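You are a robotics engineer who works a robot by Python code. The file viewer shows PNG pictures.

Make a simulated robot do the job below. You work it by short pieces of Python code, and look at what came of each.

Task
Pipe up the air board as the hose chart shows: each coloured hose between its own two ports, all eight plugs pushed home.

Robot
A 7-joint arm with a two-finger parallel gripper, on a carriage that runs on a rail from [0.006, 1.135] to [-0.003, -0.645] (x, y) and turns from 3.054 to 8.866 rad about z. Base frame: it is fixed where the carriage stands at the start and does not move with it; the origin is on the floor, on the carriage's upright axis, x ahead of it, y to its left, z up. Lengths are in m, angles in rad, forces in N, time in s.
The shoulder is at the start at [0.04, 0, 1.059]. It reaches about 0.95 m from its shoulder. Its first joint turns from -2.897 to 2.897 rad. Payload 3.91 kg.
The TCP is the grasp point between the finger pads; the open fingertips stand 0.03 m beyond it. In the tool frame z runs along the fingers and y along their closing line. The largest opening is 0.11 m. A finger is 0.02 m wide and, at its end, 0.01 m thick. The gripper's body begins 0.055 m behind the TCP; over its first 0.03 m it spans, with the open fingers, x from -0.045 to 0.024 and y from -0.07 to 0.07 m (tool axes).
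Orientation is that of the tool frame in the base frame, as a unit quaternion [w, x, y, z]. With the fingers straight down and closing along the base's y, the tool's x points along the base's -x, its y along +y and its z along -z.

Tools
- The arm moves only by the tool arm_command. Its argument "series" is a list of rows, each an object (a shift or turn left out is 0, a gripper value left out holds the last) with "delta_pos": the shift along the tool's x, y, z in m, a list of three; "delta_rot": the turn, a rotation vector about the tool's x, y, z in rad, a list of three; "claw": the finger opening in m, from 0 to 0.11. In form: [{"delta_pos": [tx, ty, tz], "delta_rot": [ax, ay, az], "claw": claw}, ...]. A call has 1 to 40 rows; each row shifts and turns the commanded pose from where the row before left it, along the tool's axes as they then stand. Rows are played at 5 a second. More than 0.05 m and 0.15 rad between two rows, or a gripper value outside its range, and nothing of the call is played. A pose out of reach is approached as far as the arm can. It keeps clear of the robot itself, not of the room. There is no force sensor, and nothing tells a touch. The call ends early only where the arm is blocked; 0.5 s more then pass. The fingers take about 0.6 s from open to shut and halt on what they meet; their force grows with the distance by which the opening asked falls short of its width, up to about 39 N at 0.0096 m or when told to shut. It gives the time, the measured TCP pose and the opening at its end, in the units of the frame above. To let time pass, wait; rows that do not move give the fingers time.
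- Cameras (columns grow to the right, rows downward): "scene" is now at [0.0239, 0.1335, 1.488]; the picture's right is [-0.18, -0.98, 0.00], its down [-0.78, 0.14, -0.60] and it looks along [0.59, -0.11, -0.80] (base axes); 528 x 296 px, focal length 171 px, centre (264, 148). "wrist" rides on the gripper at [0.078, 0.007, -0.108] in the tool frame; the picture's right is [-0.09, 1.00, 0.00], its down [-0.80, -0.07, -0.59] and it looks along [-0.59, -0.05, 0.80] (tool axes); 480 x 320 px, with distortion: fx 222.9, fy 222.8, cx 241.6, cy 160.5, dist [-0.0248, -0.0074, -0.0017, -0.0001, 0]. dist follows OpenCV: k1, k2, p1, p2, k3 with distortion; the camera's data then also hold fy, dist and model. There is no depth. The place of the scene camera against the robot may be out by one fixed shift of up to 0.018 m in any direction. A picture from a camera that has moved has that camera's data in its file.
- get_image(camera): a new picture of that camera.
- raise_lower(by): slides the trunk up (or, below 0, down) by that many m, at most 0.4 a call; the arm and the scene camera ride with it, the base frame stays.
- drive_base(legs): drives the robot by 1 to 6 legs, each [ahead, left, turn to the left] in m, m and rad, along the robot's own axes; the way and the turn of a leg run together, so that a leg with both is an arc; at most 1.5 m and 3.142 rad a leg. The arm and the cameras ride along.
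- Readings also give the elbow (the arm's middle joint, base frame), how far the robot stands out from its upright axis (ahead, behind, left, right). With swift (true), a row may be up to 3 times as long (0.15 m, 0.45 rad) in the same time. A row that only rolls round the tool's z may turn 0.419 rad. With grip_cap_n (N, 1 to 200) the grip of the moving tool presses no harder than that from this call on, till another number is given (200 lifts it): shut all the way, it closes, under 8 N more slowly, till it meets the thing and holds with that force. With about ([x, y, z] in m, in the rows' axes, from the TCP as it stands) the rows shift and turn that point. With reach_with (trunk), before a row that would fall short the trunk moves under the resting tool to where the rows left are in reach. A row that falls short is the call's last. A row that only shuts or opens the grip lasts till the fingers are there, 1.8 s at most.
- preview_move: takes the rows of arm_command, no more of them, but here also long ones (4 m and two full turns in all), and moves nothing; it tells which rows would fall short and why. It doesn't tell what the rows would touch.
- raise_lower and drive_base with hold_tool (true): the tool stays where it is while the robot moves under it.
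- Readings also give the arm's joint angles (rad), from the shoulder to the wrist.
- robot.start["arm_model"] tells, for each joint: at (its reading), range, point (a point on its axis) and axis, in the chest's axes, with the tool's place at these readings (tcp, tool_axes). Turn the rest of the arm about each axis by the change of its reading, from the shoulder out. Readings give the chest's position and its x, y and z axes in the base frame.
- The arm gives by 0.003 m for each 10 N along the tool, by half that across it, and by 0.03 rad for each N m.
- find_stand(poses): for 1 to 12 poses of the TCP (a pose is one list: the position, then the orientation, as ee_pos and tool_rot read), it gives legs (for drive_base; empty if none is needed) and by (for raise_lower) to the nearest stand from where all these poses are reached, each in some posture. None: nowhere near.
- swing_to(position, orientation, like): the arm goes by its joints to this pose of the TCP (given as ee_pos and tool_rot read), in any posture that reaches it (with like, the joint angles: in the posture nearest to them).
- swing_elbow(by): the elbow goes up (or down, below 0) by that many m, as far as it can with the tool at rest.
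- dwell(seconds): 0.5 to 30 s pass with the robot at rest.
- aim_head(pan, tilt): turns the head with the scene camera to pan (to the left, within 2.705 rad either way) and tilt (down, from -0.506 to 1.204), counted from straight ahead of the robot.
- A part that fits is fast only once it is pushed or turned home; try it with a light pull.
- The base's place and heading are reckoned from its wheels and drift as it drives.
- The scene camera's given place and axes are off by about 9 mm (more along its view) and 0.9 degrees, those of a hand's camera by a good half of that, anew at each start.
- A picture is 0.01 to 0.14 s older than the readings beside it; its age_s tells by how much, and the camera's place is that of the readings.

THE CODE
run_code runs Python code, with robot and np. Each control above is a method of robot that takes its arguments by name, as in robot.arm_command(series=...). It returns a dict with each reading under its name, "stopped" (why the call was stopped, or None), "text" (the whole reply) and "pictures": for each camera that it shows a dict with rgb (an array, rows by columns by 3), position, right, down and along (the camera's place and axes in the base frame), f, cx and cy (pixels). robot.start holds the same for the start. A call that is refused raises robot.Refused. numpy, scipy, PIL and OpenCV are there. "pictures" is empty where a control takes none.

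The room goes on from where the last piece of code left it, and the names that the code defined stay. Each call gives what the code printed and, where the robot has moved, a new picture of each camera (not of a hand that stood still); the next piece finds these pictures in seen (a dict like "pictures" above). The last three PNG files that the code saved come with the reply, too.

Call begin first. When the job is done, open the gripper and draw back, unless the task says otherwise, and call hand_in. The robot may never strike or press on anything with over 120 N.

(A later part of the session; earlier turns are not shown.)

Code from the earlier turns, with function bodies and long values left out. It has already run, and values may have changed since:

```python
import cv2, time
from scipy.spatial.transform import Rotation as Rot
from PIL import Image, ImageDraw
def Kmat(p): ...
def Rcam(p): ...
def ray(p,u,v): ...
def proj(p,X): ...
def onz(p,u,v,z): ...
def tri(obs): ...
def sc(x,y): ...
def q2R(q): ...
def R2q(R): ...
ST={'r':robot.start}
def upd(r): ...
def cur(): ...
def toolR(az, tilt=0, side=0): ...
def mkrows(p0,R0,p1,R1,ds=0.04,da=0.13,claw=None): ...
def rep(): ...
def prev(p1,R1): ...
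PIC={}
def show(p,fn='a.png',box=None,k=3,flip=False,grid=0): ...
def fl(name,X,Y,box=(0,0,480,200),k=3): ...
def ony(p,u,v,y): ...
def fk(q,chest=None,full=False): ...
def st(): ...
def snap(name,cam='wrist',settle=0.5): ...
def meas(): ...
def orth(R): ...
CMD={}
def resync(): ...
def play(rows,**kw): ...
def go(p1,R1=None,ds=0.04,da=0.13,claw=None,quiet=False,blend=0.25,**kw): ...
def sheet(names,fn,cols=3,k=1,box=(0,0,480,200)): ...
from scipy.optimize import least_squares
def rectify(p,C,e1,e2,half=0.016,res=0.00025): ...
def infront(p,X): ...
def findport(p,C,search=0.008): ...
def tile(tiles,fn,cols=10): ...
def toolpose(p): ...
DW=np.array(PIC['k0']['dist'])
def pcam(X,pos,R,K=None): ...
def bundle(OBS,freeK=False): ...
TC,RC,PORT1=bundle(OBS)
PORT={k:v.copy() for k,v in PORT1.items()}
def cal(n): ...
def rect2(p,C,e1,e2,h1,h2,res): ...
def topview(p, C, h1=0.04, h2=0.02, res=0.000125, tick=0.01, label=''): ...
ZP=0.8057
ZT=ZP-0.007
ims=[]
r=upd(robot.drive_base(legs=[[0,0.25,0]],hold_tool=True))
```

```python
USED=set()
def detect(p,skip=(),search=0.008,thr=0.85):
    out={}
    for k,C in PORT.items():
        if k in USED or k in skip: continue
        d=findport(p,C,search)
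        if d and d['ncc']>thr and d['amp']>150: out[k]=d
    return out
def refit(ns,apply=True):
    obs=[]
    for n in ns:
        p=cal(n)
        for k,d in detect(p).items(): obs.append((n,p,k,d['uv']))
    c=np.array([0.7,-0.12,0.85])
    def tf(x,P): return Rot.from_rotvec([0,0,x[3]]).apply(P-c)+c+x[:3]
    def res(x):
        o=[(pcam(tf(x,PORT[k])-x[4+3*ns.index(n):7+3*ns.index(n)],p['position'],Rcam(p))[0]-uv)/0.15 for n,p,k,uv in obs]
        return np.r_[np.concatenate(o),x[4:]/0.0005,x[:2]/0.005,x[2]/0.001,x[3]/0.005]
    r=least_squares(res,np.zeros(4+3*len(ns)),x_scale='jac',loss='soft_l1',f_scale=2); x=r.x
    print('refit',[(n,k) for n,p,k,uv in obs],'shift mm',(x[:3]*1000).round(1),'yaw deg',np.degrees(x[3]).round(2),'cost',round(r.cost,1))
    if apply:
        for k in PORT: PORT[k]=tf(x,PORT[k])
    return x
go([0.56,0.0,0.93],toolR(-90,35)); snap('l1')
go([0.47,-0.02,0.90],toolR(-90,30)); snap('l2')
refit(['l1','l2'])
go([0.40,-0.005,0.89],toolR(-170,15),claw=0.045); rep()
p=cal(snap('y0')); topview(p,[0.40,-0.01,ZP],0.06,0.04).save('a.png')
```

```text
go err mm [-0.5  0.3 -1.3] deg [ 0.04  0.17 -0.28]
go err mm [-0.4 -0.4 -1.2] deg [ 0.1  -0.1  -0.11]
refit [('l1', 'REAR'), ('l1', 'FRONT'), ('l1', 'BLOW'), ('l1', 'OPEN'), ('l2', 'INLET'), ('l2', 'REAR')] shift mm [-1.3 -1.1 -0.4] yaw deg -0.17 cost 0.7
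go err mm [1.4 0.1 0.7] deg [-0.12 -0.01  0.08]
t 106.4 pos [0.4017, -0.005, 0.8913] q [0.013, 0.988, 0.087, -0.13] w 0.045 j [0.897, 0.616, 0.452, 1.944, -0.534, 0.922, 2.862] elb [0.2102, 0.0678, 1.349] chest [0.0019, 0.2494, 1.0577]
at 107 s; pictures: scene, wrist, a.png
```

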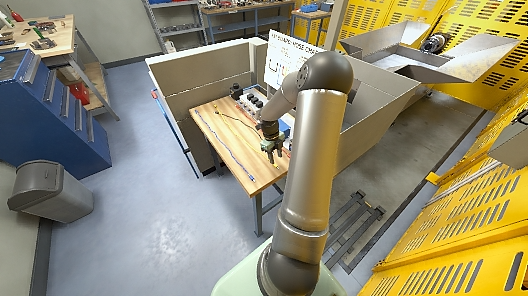

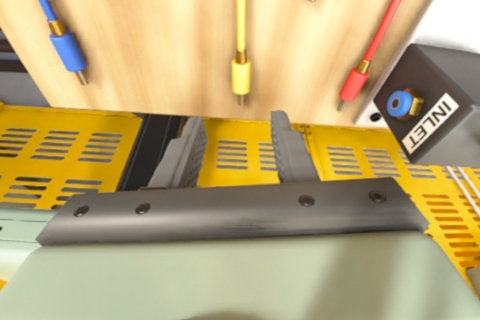

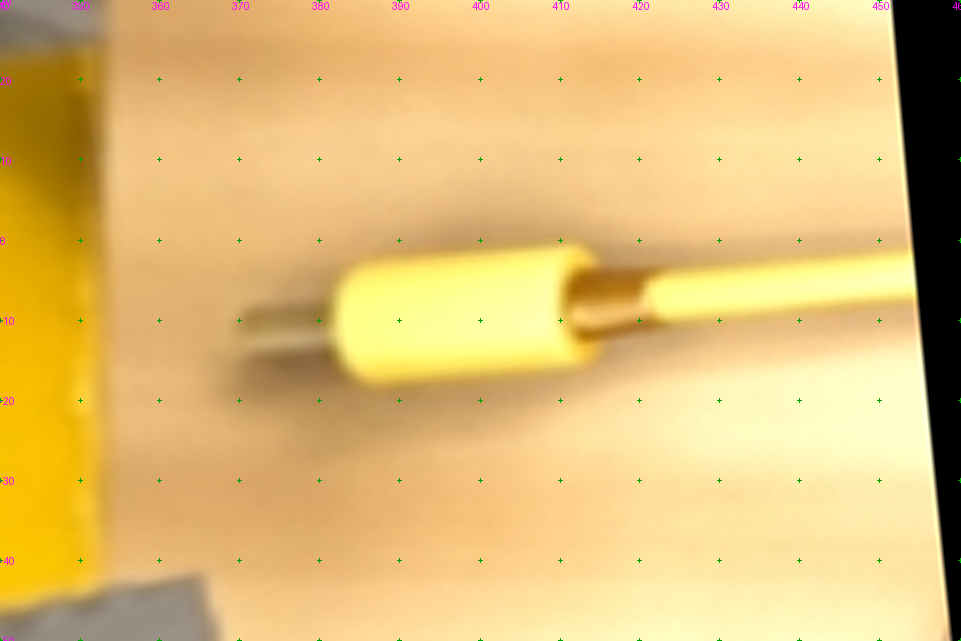

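```python
TOOLCAM=dict(position=TC,right=RC[:,0],down=RC[:,1],along=RC[:,2],f=PIC['k0']['f'],fy=PIC['k0']['fy'],cx=PIC['k0']['cx'],cy=PIC['k0']['cy'],dist=DW)
def toolcam(n):
    p=dict(TOOLCAM); p['rgb']=PIC[n]['rgb']; return p
def overlay(p,polys,fn='a.png',box=(140,60,340,200),k=6,flip=True):
    im=Image.fromarray(p['rgb']).crop(box); im=im.resize((im.width*k,im.height*k),Image.BICUBIC); d=ImageDraw.Draw(im)
    for P,col in polys:
        uv=(proj(p,np.array(P))-np.array(box[:2])+0.5)*k
        if len(uv)==1: d.ellipse([uv[0,0]-2,uv[0,1]-2,uv[0,0]+2,uv[0,1]+2],outline=col)
        else: d.line([tuple(x) for x in uv],fill=col)
    if flip: im=im.rotate(180)
    if fn: im.save(fn)
    return im
def fingerpolys(w):
    return [([[0.01,s*w/2,-0.03],[0.01,s*w/2,0.03],[-0.01,s*w/2,0.03],[-0.01,s*w/2,-0.03]],(255,0,0)) for s in(1,-1)]
overlay(toolcam('k5'),fingerpolys(0.11),'b.png',box=(130,90,350,190))
def graspTCP(C,R,depth=0.026): return np.array(C)-R[:,2]*depth
az=-175.5; f=np.array([np.cos(np.radians(az)),np.sin(np.radians(az)),0]); R=toolR(az,15)
C=np.array([0.3997,-0.0091,ZP])
T=graspTCP(C-0.002*f,R)
go(T+[0,0,0.02],R,ds=0.02,claw=0.035); rep()
p=cal(snap('y1')); topview(p,[0.40,-0.01,ZP],0.06,0.04).save('a.png')
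```

```text
go err mm [ 0.4 -1.  -0.9] deg [0.24 0.26 0.08]
t 107.8 pos [0.4095, -0.0099, 0.8506] q [0.003, 0.99, 0.04, -0.132] w 0.0349 j [0.726, 0.689, 0.229, 1.901, -0.401, 0.833, 2.841] elb [0.2487, 0.075, 1.3301] chest [0.0018, 0.249, 1.0584]
at 108 s; pictures: scene, wrist, b.png, a.png
```

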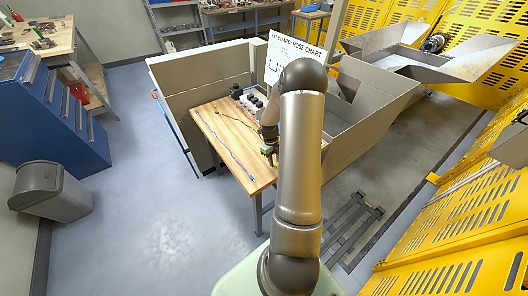

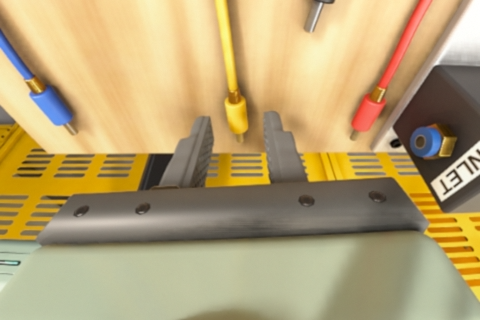

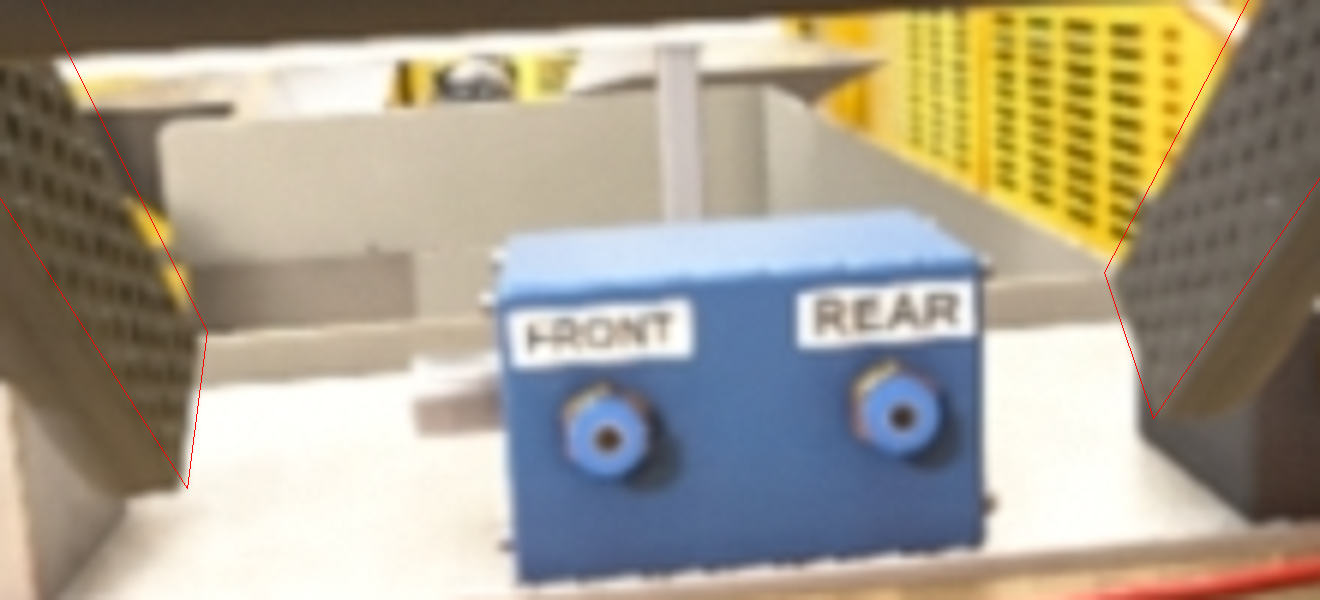

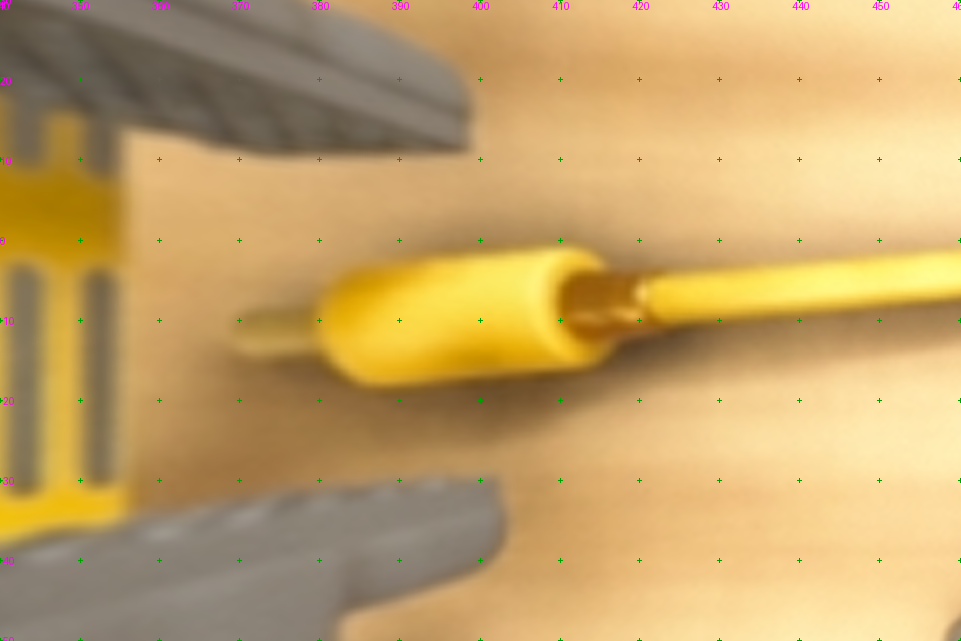

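```python
def circ(C,d,r,n=33):
    d=np.array(d,float);d/=np.linalg.norm(d); a=np.cross(d,[0.3,0.5,0.81]);a/=np.linalg.norm(a);b=np.cross(d,a); t=np.linspace(0,2*np.pi,n)
    return np.array(C)+r*(np.outer(np.cos(t),a)+np.outer(np.sin(t),b))
def plugpolys(c,d,col=(255,0,255)):
    c=np.array(c);d=np.array(d)
    return [(circ(c+d*s,d,r),col) for s,r in((0.029,0.003),(0.013,0.007),(-0.013,0.007),(-0.023,0.003))]
def grip(w,**kw):
    return play([{'claw':w}],**kw)
go(T,R,ds=0.01); p=cal(snap('y2')); print('tcp',p['t'])
grip(0.0); p2=cal(snap('y3')); rep()
cT=p2['Rt'].T@(C-p2['t']); dT=p2['Rt'].T@f; print(cT,dT)
go(T+[0,0,0.05],R,ds=0.02); snap('y4'); rep()
tile([overlay(toolcam(n),plugpolys(cT,dT),None,box=(210,95,270,175),k=8) for n in('y2','y3','y4')],'a.png',3)
```

```text
go err mm [ 0.2 -0.8  0.4] deg [0.13 0.16 0.14]
tcp [ 0.4086 -0.009   0.8313]
t 111.2 pos [0.4096, -0.0091, 0.8316] q [0.004, 0.991, 0.04, -0.131] w 0.0133 j [0.665, 0.719, 0.152, 1.901, -0.36, 0.782, 2.812] elb [0.2682, 0.0824, 1.3187] chest [0.0018, 0.2491, 1.0582]
[-0.002  -0.0006  0.027 ] [-0.9652 -0.0015  0.2614]
go err mm [2.  0.9 0.3] deg [0.09 0.05 0.09]
t 112.8 pos [0.4105, -0.007, 0.8816] q [0.004, 0.991, 0.04, -0.131] w 0.0133 j [0.646, 0.614, 0.133, 1.904, -0.295, 0.871, 2.751] elb [0.2438, 0.1008, 1.3469] chest [0.0018, 0.2491, 1.0579]
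at 113 s; pictures: scene, wrist, a.png
```

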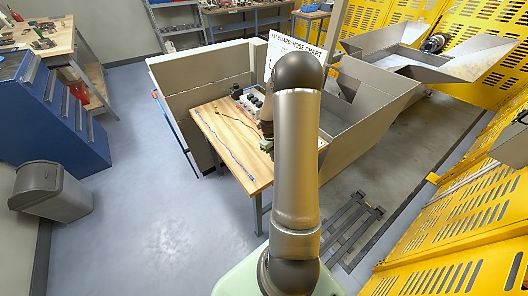

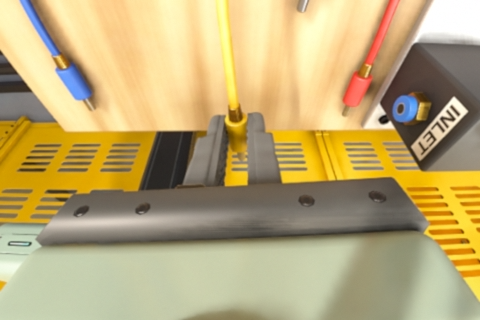

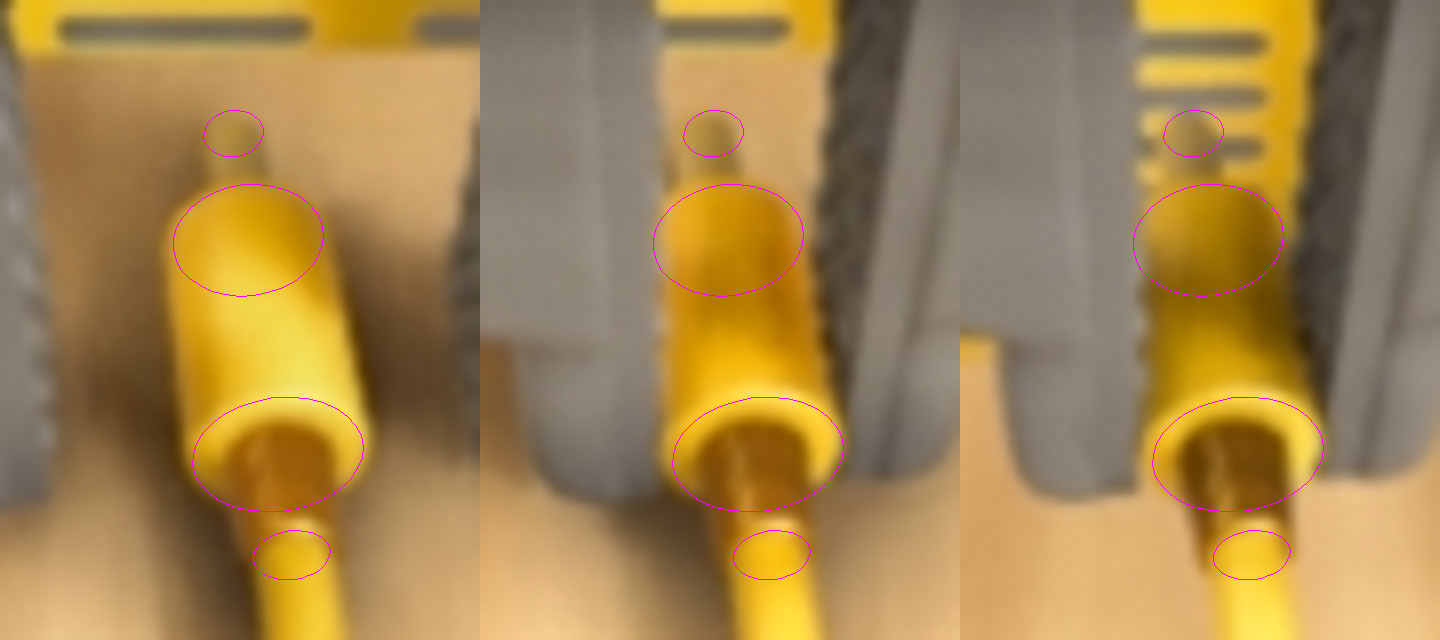

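```python
H=dict(c=np.array([-0.0025,-0.0001,0.0267]),d=np.array([-0.965,0,0.2614]))
def axis_in():
    v=PORT['SUPPLY']-PORT['INLET']; v[2]=0; v/=np.linalg.norm(v); return np.array([v[1],-v[0],0])
def Rins(side=0):
    a=axis_in(); az=np.degrees(np.arctan2(a[1],a[0])); tilt=np.degrees(np.arctan2(H['d'][2],-H['d'][0]))
    return toolR(az,tilt,side)
def tipT(): return H['c']+0.029*H['d']/np.linalg.norm(H['d'])
def tcp_for(k,gap,R,off=(0,0,0)): return PORT[k]-axis_in()*gap-R@tipT()+np.array(off)
Ri=Rins(); print(axis_in())
go([0.43,-0.01,0.89],toolR(-130,15),ds=0.02,da=0.1)
go(tcp_for('INLET',0.05,Ri,(0,0,0.01)),Ri,ds=0.02,da=0.1)
go(tcp_for('INLET',0.010,Ri),Ri,ds=0.015); rep()
def look(n,k,fn='a.png'):
    snap(n); p=cal(n); a=axis_in()
    c=p['t']+p['Rt']@H['c']; d=p['Rt']@H['d']; tip=p['t']+p['Rt']@tipT()
    print('tip-port mm (reading)',((tip-PORT[k])*1000).round(1))
    for kk,dd in detect(p,thr=0.8,search=0.004).items(): print('  seen',kk,((dd['X']-PORT[kk])*1000).round(1),round(dd['ncc'],2))
    polys=plugpolys(c,d)+[(circ(PORT[k],a,0.0037),(0,255,0)),(circ(PORT[k],a,0.0085),(0,255,0))]
    tile([overlay(p,pl,None,box=(205,105,275,190),k=9) for pl in ([],polys)],fn,2); return p
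p=look('y5','INLET')
```

```text
[-0.0058 -1.      0.    ]
go err mm [-0.9 -0.3  0.8] deg [-0.07  0.03 -0.  ]
go err mm [ 0.3  0.6 -0.8] deg [-0.02  0.06 -0.03]
go err mm [-0.5  1.   0. ] deg [-0.08  0.03 -0.2 ]
t 118.2 pos [0.4137, -0.0698, 0.8743] q [0.093, 0.703, 0.698, -0.094] w 0.0133 j [0.855, 0.588, 0.284, 2.023, -0.801, 0.531, 1.649] elb [0.21, 0.0738, 1.3572] chest [0.0018, 0.2492, 1.0585]
tip-port mm (reading) [-0.1 11.3  0. ]
  seen REAR [ 2.   0.  -0.4] 0.99
at 119 s; pictures: scene, wrist, a.png
```

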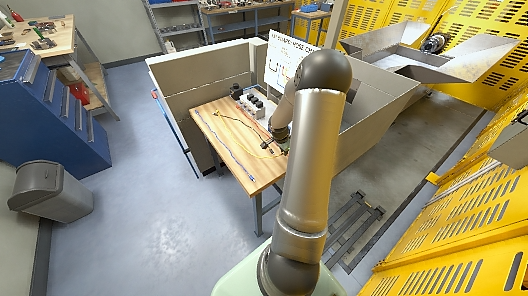

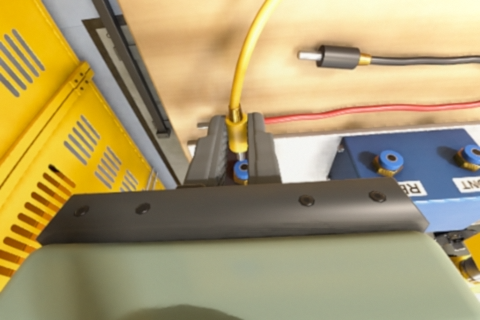

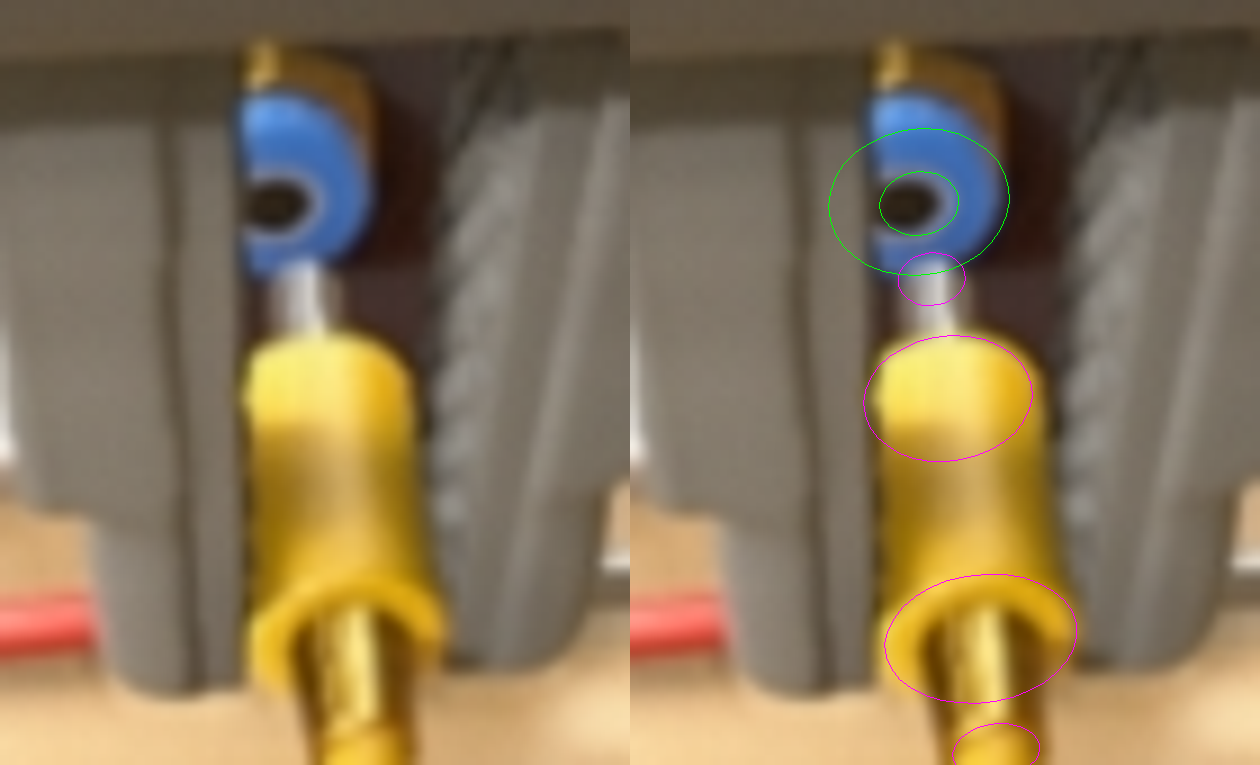

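```python
def validmask(p,X,w):
    # X: world points; true where the ray from the camera isn't covered by fingers, body or held plug
    Xt=(X-p['t'])@p['Rt']; D=Xt-TC; ok=np.ones(len(X),bool)
    for xf in (0.0105,-0.0105):
        s=(xf-TC[0])/D[:,0]; Y=TC+D*s[:,None]
        ok&=~((Y[:,2]<0.031)&(np.abs(Y[:,1])>w/2-0.0006)&(np.abs(Y[:,1])<w/2+0.018)&(s<1))
    ok&=(-D[:,0]/D[:,2]<0.90)
    if H:
        d=H['d']/np.linalg.norm(H['d']); U=D/np.linalg.norm(D,axis=1)[:,None]
        for s,r in [(s,0.0038) for s in np.linspace(0.013,0.028,8)]+[(s,0.0078) for s in np.linspace(-0.013,0.0125,6)]:
            c=H['c']+d*s; tt=((c-TC)@d)/(U@d); Y=TC+U*tt[:,None]
            ok&=np.linalg.norm(Y-c,axis=1)>r
    return ok
def bore(p,k,search=0.005):
    C=PORT[k]; e1=np.array([-1.,0,0]);e2=np.array([0,0,-1.]); res=0.00025
    im,g=rectify(p,C,e1,e2,0.013,res); A,B=np.meshgrid(g,g)
    X=C+A.reshape(-1,1)*e1+B.reshape(-1,1)*e2
    V=validmask(p,X,p['w']).reshape(A.shape); b=im[...,2]-im[...,0]
    def score(a0,b0):
        rr=np.hypot(A-a0,B-b0); W=V/(1+np.exp((rr-0.0066)/0.0003)); T=1/(1+np.exp(-(rr-0.0038)/0.0005))
        if (V&(rr<0.003)).sum()<120 or W.sum()<500: return -1
        t=T-(T*W).sum()/W.sum(); y=b-(b*W).sum()/W.sum()
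        return (W*t*y).sum()/np.sqrt((W*t*t).sum()*(W*y*y).sum()+1e-9)
    gs=np.arange(-search,search+1e-6,0.0005); S_=np.array([[score(a,b_) for a in gs] for b_ in gs]); i,j=np.unravel_index(S_.argmax(),S_.shape)
    from scipy.optimize import minimize
    r=minimize(lambda x:-score(x[0]/1000,x[1]/1000),[gs[j]*1000,gs[i]*1000],method='Nelder-Mead',options=dict(xatol=0.01,fatol=1e-5,initial_simplex=np.array([gs[j],gs[i]])*1000+np.array([[0,0],[.3,0],[0,.3]])))
    return C+e1*r.x[0]/1000+e2*r.x[1]/1000,-r.fun
def look(n,k,fn='a.png',new=True):
    if new: snap(n)
    p=cal(n); a=axis_in()
    c=p['t']+p['Rt']@H['c']; d=p['Rt']@H['d']; tip=p['t']+p['Rt']@tipT()
    X,s_=bore(p,k)
    print(n,'tip-port (reading)',((tip-PORT[k])*1000).round(1),'bore seen at',((X-PORT[k])*1000).round(1),'score',round(s_,2),'=> tip-bore',((tip-X)*1000).round(1))
    for kk,dd in detect(p,thr=0.85,search=0.004,skip=(k,)).items(): print('  seen',kk,((dd['X']-PORT[kk])*1000).round(1),round(dd['ncc'],2))
    polys=plugpolys(c,d)+[(circ(X,a,0.0037),(0,255,0)),(circ(X,a,0.0085),(0,255,0))]
    if fn: tile([overlay(p,pl,None,box=(205,105,275,190),k=9) for pl in ([],polys)],fn,2)
    return tip-X,s_
def nudge(d,R=None,ds=0.004):
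    ok=play(mkrows(CMD['p'],CMD['R'],CMD['p']+np.array(d),CMD['R'] if R is None else R,ds))
    if ok:
        CMD['p']=CMD['p']+np.array(d)
        if R is not None: CMD['R']=R
    return ok
H['c'][1]=-0.0004
e,s_=look('y5','INLET',new=False,fn=None)
nudge([-e[0],-(e[1]-0.005),-e[2]])
e,s_=look('y6','INLET')
```

```text
y5 tip-port (reading) [-0.4 11.4  0. ] bore seen at [ 1.2  0.  -0.2] score 0.98 => tip-bore [-1.6 11.4  0.2]
  seen REAR [ 2.   0.  -0.4] 0.99
y6 tip-port (reading) [ 0.1  3.  -1.1] bore seen at [ 0.1  0.  -0.4] score 0.89 => tip-bore [-0.   3.  -0.7]
  seen REAR [ 0.3  0.  -0.8] 0.99
at 120 s; pictures: scene, wrist, a.png
```

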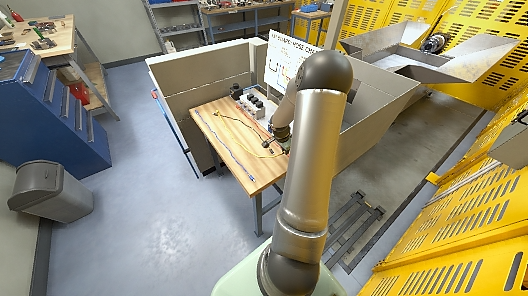

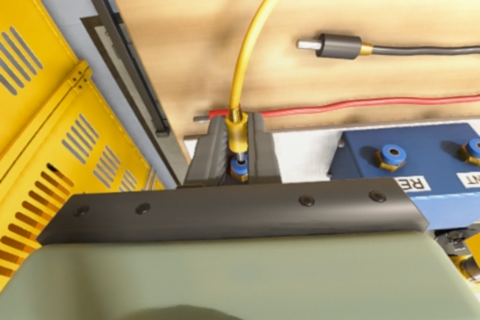

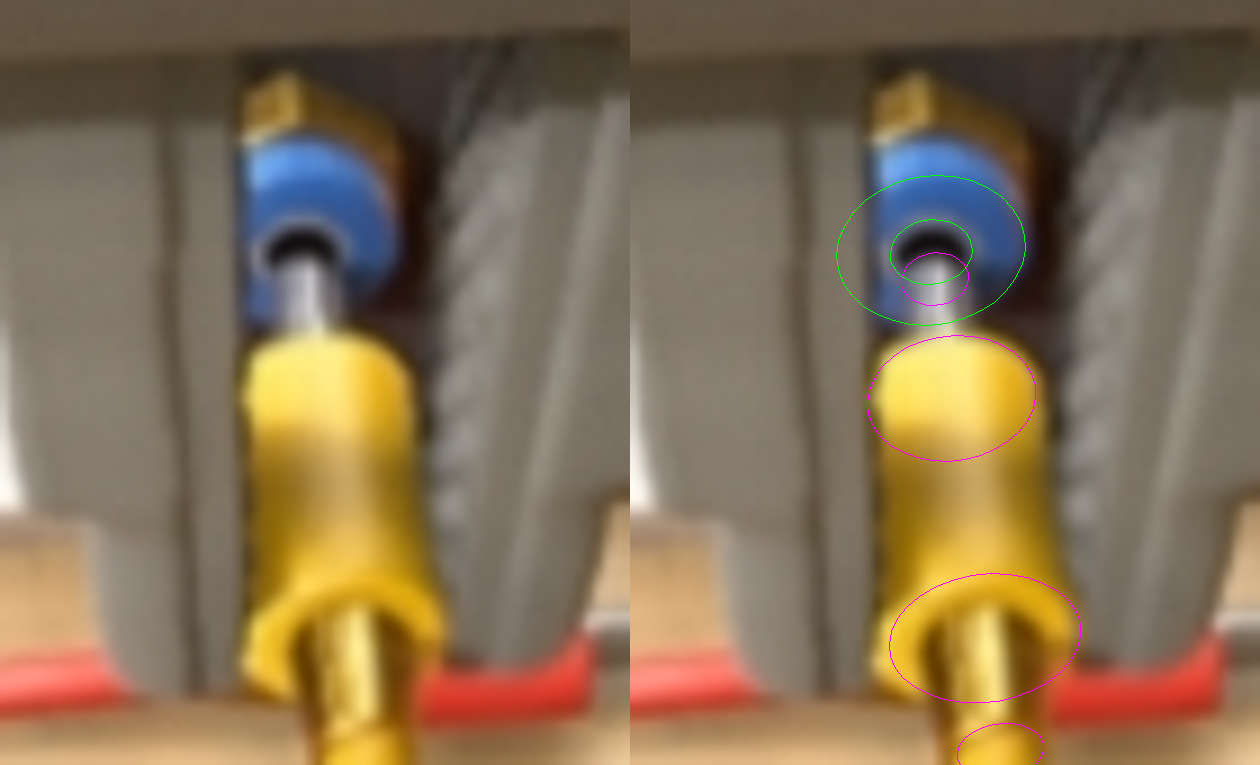

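```python
def lag():
    p,R=meas(); tipm=p+R@tipT(); tipc=CMD['p']+CMD['R']@tipT()
    return tipm,tipc,np.degrees(Rot.from_matrix(R@CMD['R'].T).as_rotvec())
def status(k):
    tm,tcm,rv=lag(); print('tip meas',((tm-PORT[k])*1000).round(1),'cmd',((tcm-PORT[k])*1000).round(1),'lag',((tm-tcm)*1000).round(1),'rot',rv.round(2),'w',ST['r']['grip_width'])
def strip(ns,fn='a.png',box=(215,110,265,190),k=6,cols=None):
    ims=[]
    for n in ns:
        im=overlay(toolcam(n),[],None,box=box,k=k); ImageDraw.Draw(im).text((2,2),n,fill=(255,0,255)); ims.append(im)
    tile(ims,fn,cols or min(len(ns),5))
a=axis_in(); status('INLET')
ns=[]
for i in range(3):
    nudge(a*0.003+np.array([0,0,0.0005 if i==0 else 0]),ds=0.002); snap('yi%d'%i); ns.append('yi%d'%i); status('INLET')
strip(ns,k=8)
```

```text
tip meas [ 0.1  3.  -1.1] cmd [ 1.2  3.9 -0.2] lag [-1.1 -0.9 -0.9] rot [-0.03  0.05 -0.19] w 0.0133
tip meas [1.  0.1 0.3] cmd [1.1 0.9 0.3] lag [-0.2 -0.8 -0. ] rot [-0.07  0.02 -0.11] w 0.0133
tip meas [ 0.9 -2.8  0.1] cmd [ 1.1 -2.1  0.3] lag [-0.2 -0.7 -0.2] rot [-0.  -0.  -0.2] w 0.0133
tip meas [ 0.6 -4.9  0.3] cmd [ 1.1 -5.1  0.3] lag [-0.5  0.2 -0. ] rot [ 0.5   0.09 -0.22] w 0.0133
at 124 s; pictures: scene, wrist, a.png
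```

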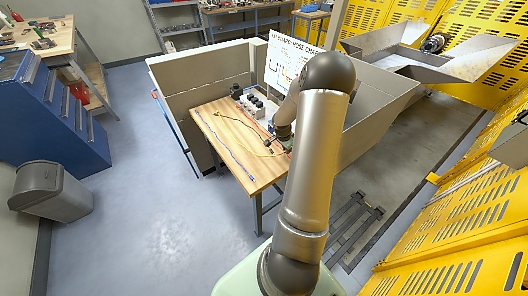

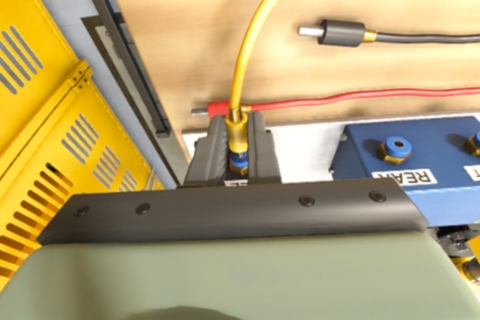

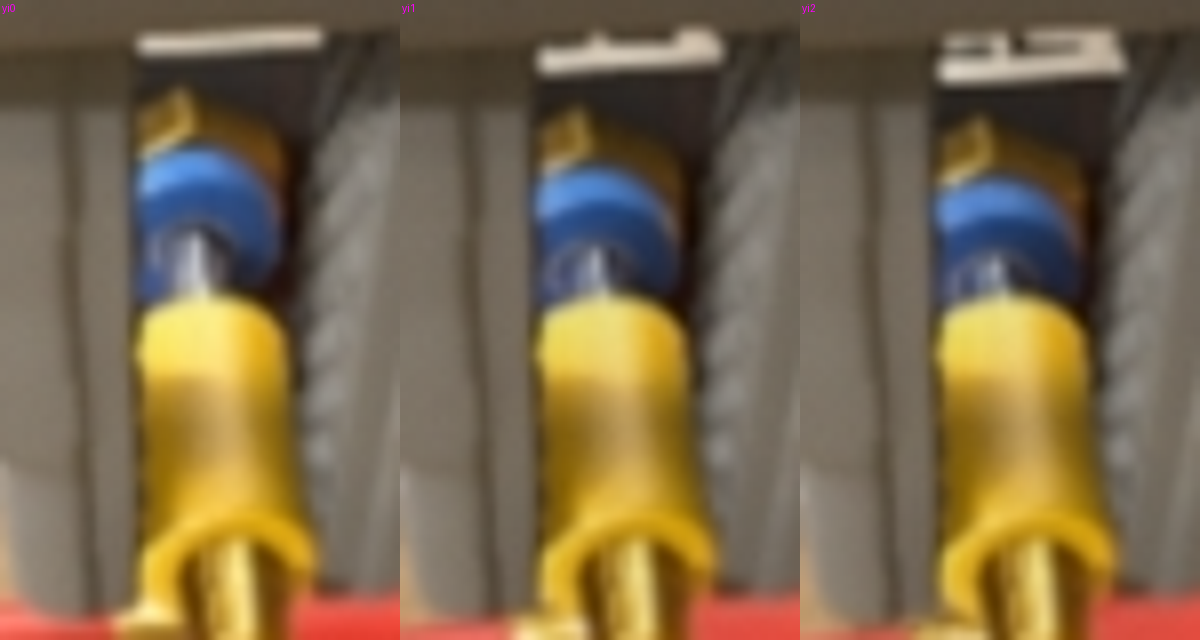

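```python
ns=[]
for i in range(3,9):
    nudge(a*0.002,ds=0.002); snap('yi%d'%i); ns.append('yi%d'%i); status('INLET')
    tm,tcm,rv=lag()
    if (tm-tcm)[1]>0.008: break
strip(ns,k=8,cols=3)
```

```text
tip meas [-0.1 -7.  -0. ] cmd [ 1.1 -7.1  0.3] lag [-1.2  0.2 -0.3] rot [ 0.38  0.08 -0.15] w 0.0133
tip meas [-0.2 -9.4 -0.3] cmd [ 1.1 -9.1  0.3] lag [-1.2 -0.3 -0.7] rot [ 0.37  0.05 -0.18] w 0.0133
tip meas [ -0.5 -10.   -0.5] cmd [  1.1 -11.1   0.3] lag [-1.5  1.1 -0.8] rot [ 0.31  0.21 -0.3 ] w 0.0133
tip meas [  0.3 -10.7  -0.1] cmd [  1.1 -13.1   0.3] lag [-0.8  2.5 -0.4] rot [ 0.36  0.05 -0.16] w 0.0133
tip meas [ -0.5 -11.1  -0.6] cmd [  1.  -15.1   0.3] lag [-1.5  4.  -0.9] rot [ 0.69  0.19 -0.23] w 0.0133
tip meas [  0.3 -12.4  -0.3] cmd [  1.  -17.1   0.3] lag [-0.7  4.7 -0.6] rot [ 0.7   0.22 -0.27] w 0.0133
at 131 s; pictures: scene, wrist, a.png
```

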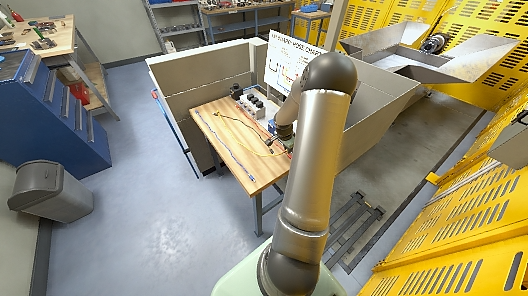

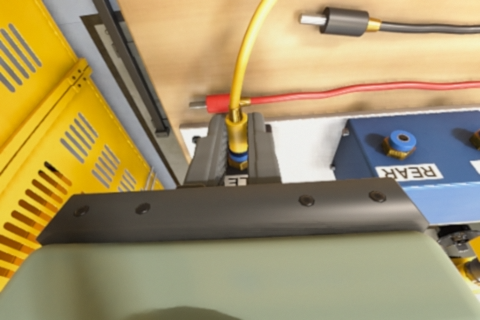

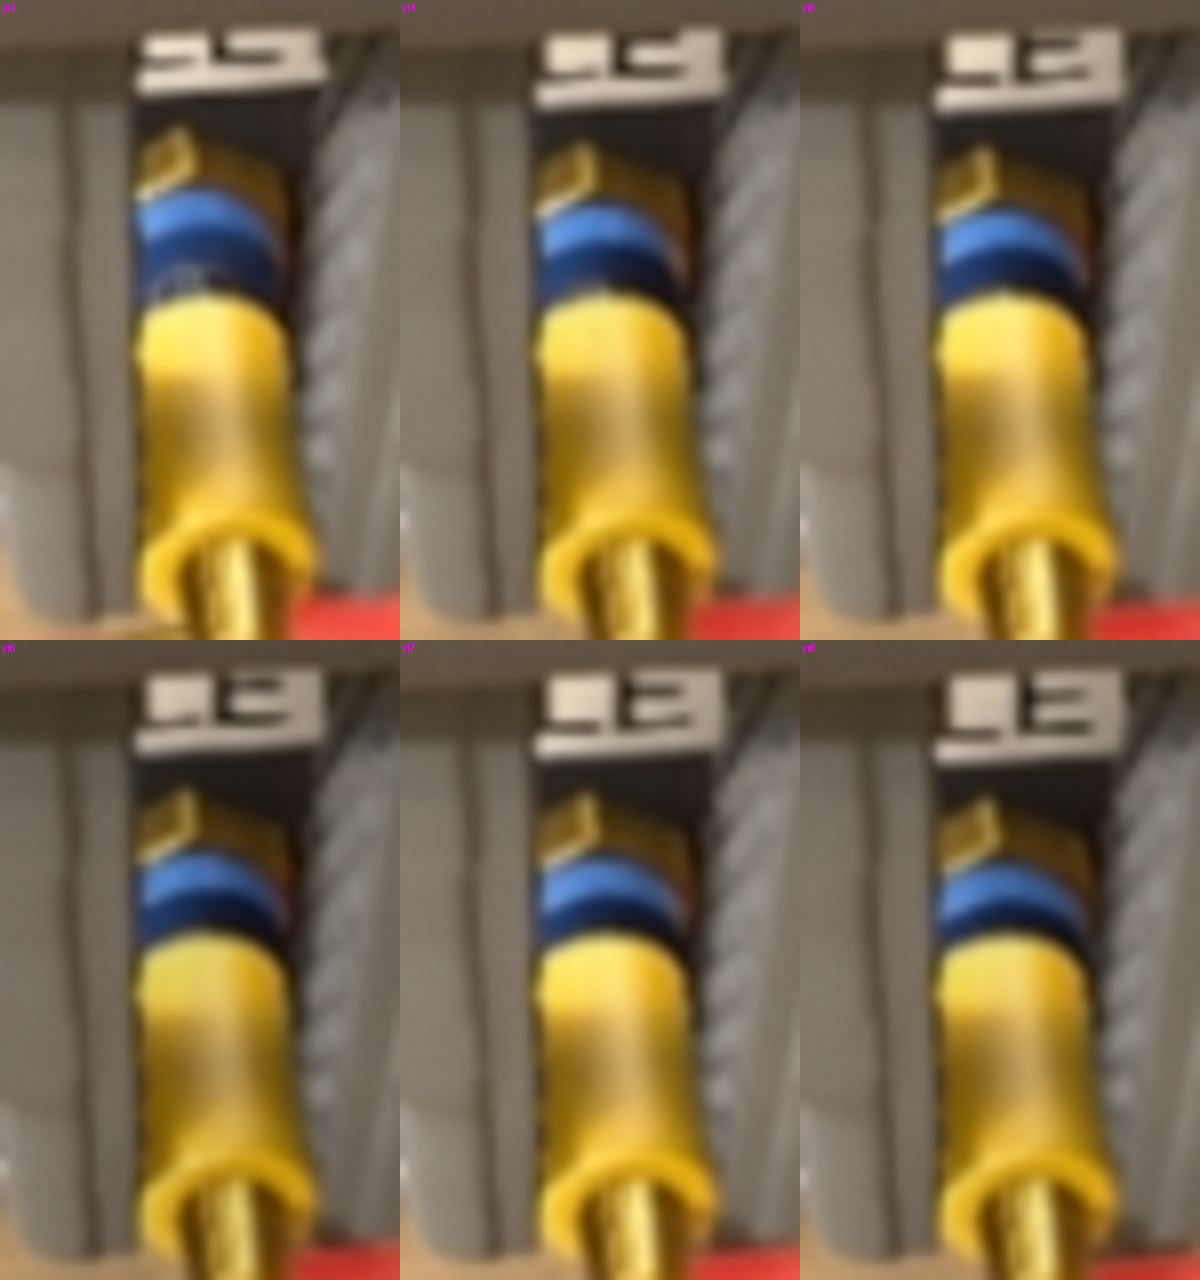

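```python
ns=[]
for i in range(9,13):
    nudge(a*0.002+np.array([-0.0003,0,-0.0002]),ds=0.003); snap('yi%d'%i); ns.append('yi%d'%i); status('INLET')
    tm,tcm,rv=lag()
    if (tm-tcm)[1]>0.010: break
strip(ns,k=7)
```

```text
tip meas [  0.4 -15.8  -0.5] cmd [  0.7 -19.1   0.1] lag [-0.3  3.3 -0.6] rot [ 0.49  0.12 -0.09] w 0.0133
tip meas [  0.6 -15.3  -0.5] cmd [  0.4 -21.1  -0.1] lag [ 0.2  5.8 -0.4] rot [ 0.58  0.11 -0.11] w 0.0133
tip meas [  0.5 -15.9  -0.4] cmd [  0.1 -23.1  -0.3] lag [ 0.4  7.2 -0.2] rot [ 0.67  0.23 -0.19] w 0.0133
tip meas [  0.1 -15.3   0.1] cmd [ -0.2 -25.1  -0.5] lag [0.3 9.8 0.6] rot [0.89 0.14 0.05] w 0.0133
at 135 s; pictures: scene, wrist, a.png
```

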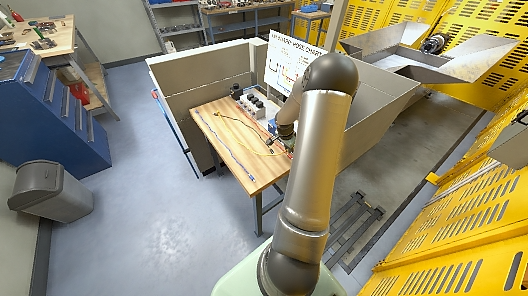

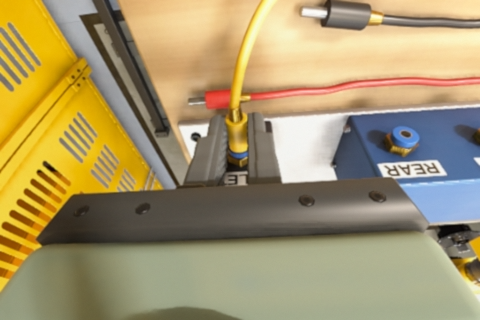

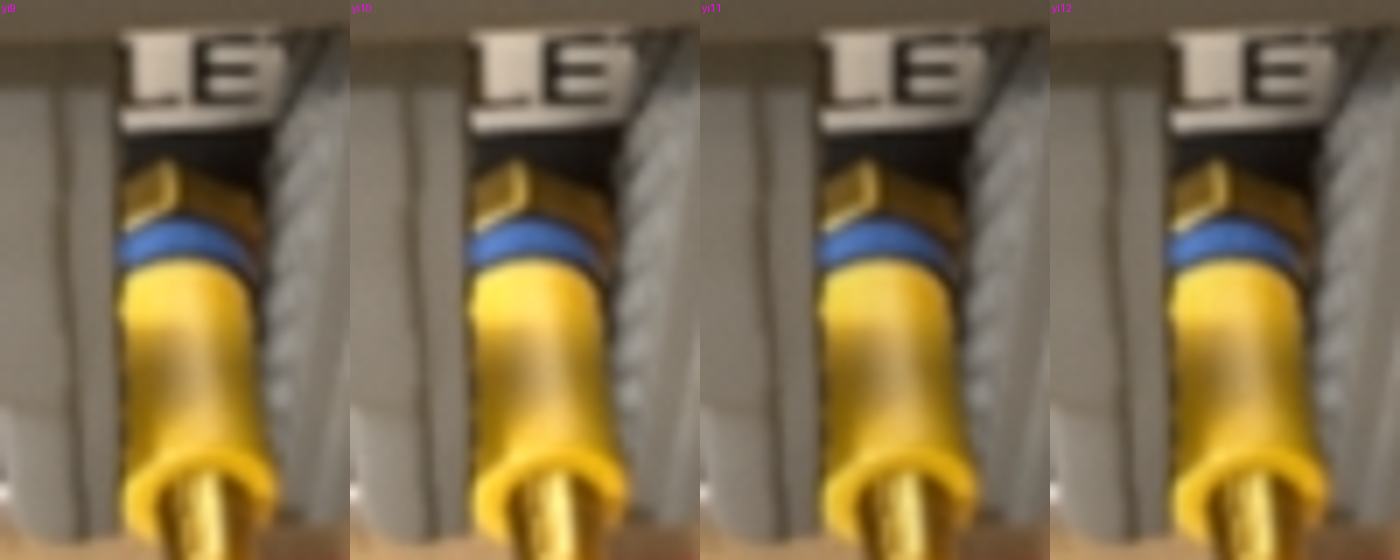

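```python
nudge(-a*0.009,ds=0.003); snap('yp0'); status('INLET')
nudge(-a*0.004,ds=0.002); snap('yp1'); status('INLET')
nudge(a*0.0035,ds=0.002); status('INLET')
grip(0.03); snap('yp2'); 
go(CMD['p']+np.array([0,0.005,0.03]),ds=0.015); snap('yp3')
strip(['yp0','yp1','yp2'],k=7)
USED.add('INLET')
go([0.46,-0.06,0.93],toolR(-135,10)); p=cal(snap('yp4')); topview(p,PORT['INLET']+[0,0.02,0],0.04,0.05).save('b.png')
```

```text
tip meas [  0.4 -16.6   1. ] cmd [ -0.2 -16.1  -0.5] lag [ 0.6 -0.4  1.4] rot [ 0.16 -0.06 -0.11] w 0.0133
tip meas [  0.3 -17.    0.9] cmd [ -0.1 -12.1  -0.5] lag [ 0.5 -4.9  1.4] rot [-0.15 -0.31  0.06] w 0.0133
tip meas [  0.3 -16.    0.2] cmd [ -0.2 -15.6  -0.5] lag [ 0.4 -0.4  0.7] rot [ 0.05 -0.12 -0.05] w 0.0133
go err mm [ 0.  -1.3  1.1] deg [-0.03 -0.22  0.  ]
go err mm [ 0.2 -1.3  0.9] deg [-0.16 -0.02  0.13]
at 143 s; pictures: scene, wrist, a.png, b.png
```

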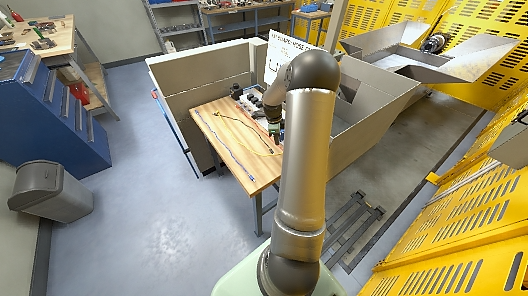

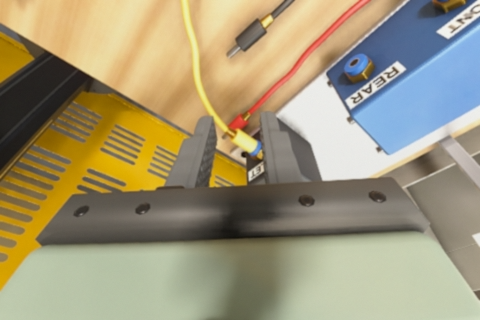

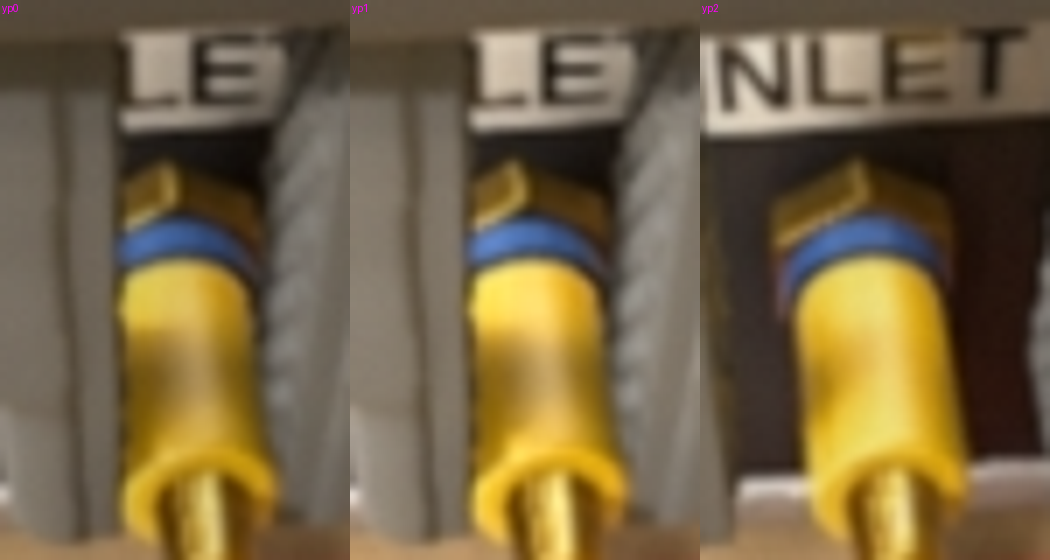

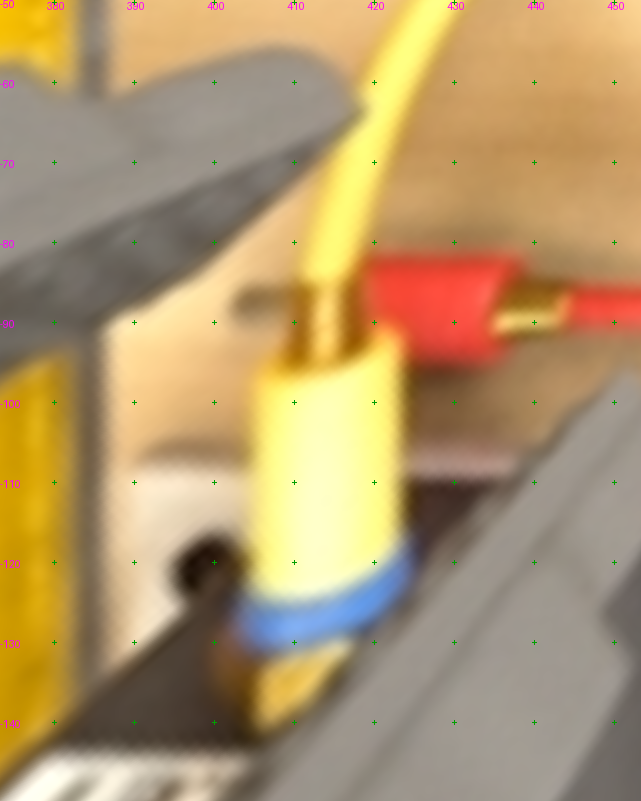

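```python
for n in ['y6']+['yi%d'%i for i in (0,2,5,8,9,12)]+['yp0','yp1','yp2']: print(n,PIC[n]['chest'],PIC[n]['q'])
go([0.53,-0.04,0.93],toolR(-170,0),claw=0.11); p=cal(snap('h0')); topview(p,[0.52,-0.03,0.803],0.13,0.11,res=0.00025,tick=0.02).save('a.png'); rep()
```

```text
y6 [0.0018, 0.2491, 1.0585] [0.866, 0.599, 0.284, 2.004, -0.794, 0.536, 1.628]
yi0 [0.0018, 0.2491, 1.0585] [0.871, 0.6, 0.286, 1.997, -0.791, 0.539, 1.618]
yi2 [0.0018, 0.2492, 1.0585] [0.89, 0.607, 0.297, 1.981, -0.771, 0.55, 1.587]
yi5 [0.0017, 0.2495, 1.0585] [0.894, 0.614, 0.291, 1.972, -0.773, 0.55, 1.58]
yi8 [0.0026, 0.2501, 1.0585] [0.906, 0.618, 0.298, 1.963, -0.761, 0.555, 1.56]
yi9 [0.0026, 0.2499, 1.0585] [0.909, 0.621, 0.297, 1.957, -0.763, 0.555, 1.553]
yi12 [0.0009, 0.2504, 1.0599] [0.916, 0.625, 0.304, 1.951, -0.754, 0.559, 1.539]
yp0 [0.0024, 0.2482, 1.0596] [0.899, 0.616, 0.286, 1.963, -0.768, 0.545, 1.562]
yp1 [0.0027, 0.2476, 1.0596] [0.894, 0.613, 0.279, 1.97, -0.777, 0.534, 1.571]
yp2 [0.0023, 0.2481, 1.0596] [0.894, 0.614, 0.279, 1.97, -0.773, 0.538, 1.569]
go err mm [-2.4  0.3 -2. ] deg [ 0.02 -0.03 -0.08]
t 144.9 pos [0.5292, -0.0406, 0.9296] q [0.001, 0.996, 0.089, 0.001] w 0.1098 j [0.702, 0.679, 0.237, 1.599, -0.19, 0.887, 2.573] elb [0.2533, 0.0836, 1.3339] chest [0.001, 0.2489, 1.0585]
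at 145 s; pictures: scene, wrist, a.png
```

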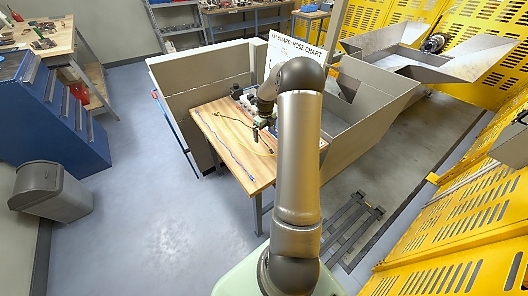

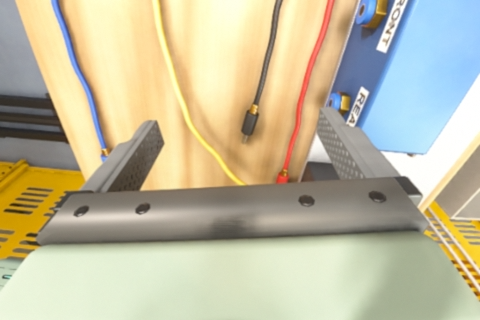

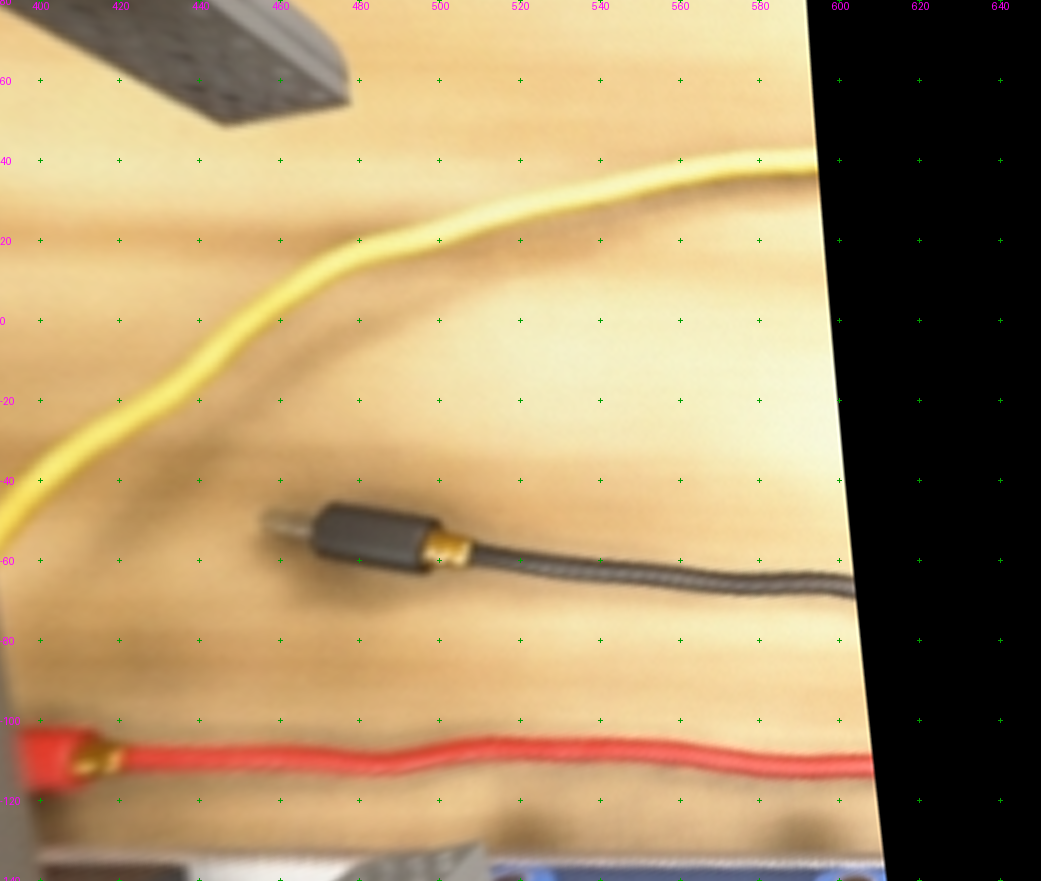

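```python
R=toolR(175,0)
go([0.553,-0.064,0.89],R,claw=0.025)
go([0.553,-0.064,0.845],R,ds=0.02); p=cal(snap('h1'))
go([0.553,-0.064,ZT+0.031],R,ds=0.008); snap('h2')
grip(0.0); snap('h3'); rep()
go([0.553,-0.05,0.90],R,ds=0.015); snap('h4'); rep()
strip(['h2','h3','h4'],box=(200,60,280,190),k=6)
```

```text
go err mm [-1.1 -0.8 -0.8] deg [0.38 0.17 0.18]
go err mm [-1.7 -1.5 -0.8] deg [ 0.02 -0.08 -0.  ]
go err mm [-0.1 -1.   1. ] deg [-0.   -0.17 -0.04]
t 149.8 pos [0.553, -0.0642, 0.8306] q [0.0, 0.999, -0.043, 0.001] w 0.0049 j [0.641, 0.902, 0.138, 1.471, -0.152, 0.777, 2.784] elb [0.3012, 0.0622, 1.2649] chest [0.0015, 0.2483, 1.059]
go err mm [ 0.6 -0.4  2.1] deg [ 0.06 -0.09 -0.01]
t 152.0 pos [0.5546, -0.0497, 0.9011] q [0.0, 0.999, -0.043, 0.001] w 0.0049 j [0.618, 0.771, 0.133, 1.492, -0.119, 0.883, 2.782] elb [0.2831, 0.0851, 1.3032] chest [0.0015, 0.2483, 1.059]
at 152 s; pictures: scene, wrist, a.png
```

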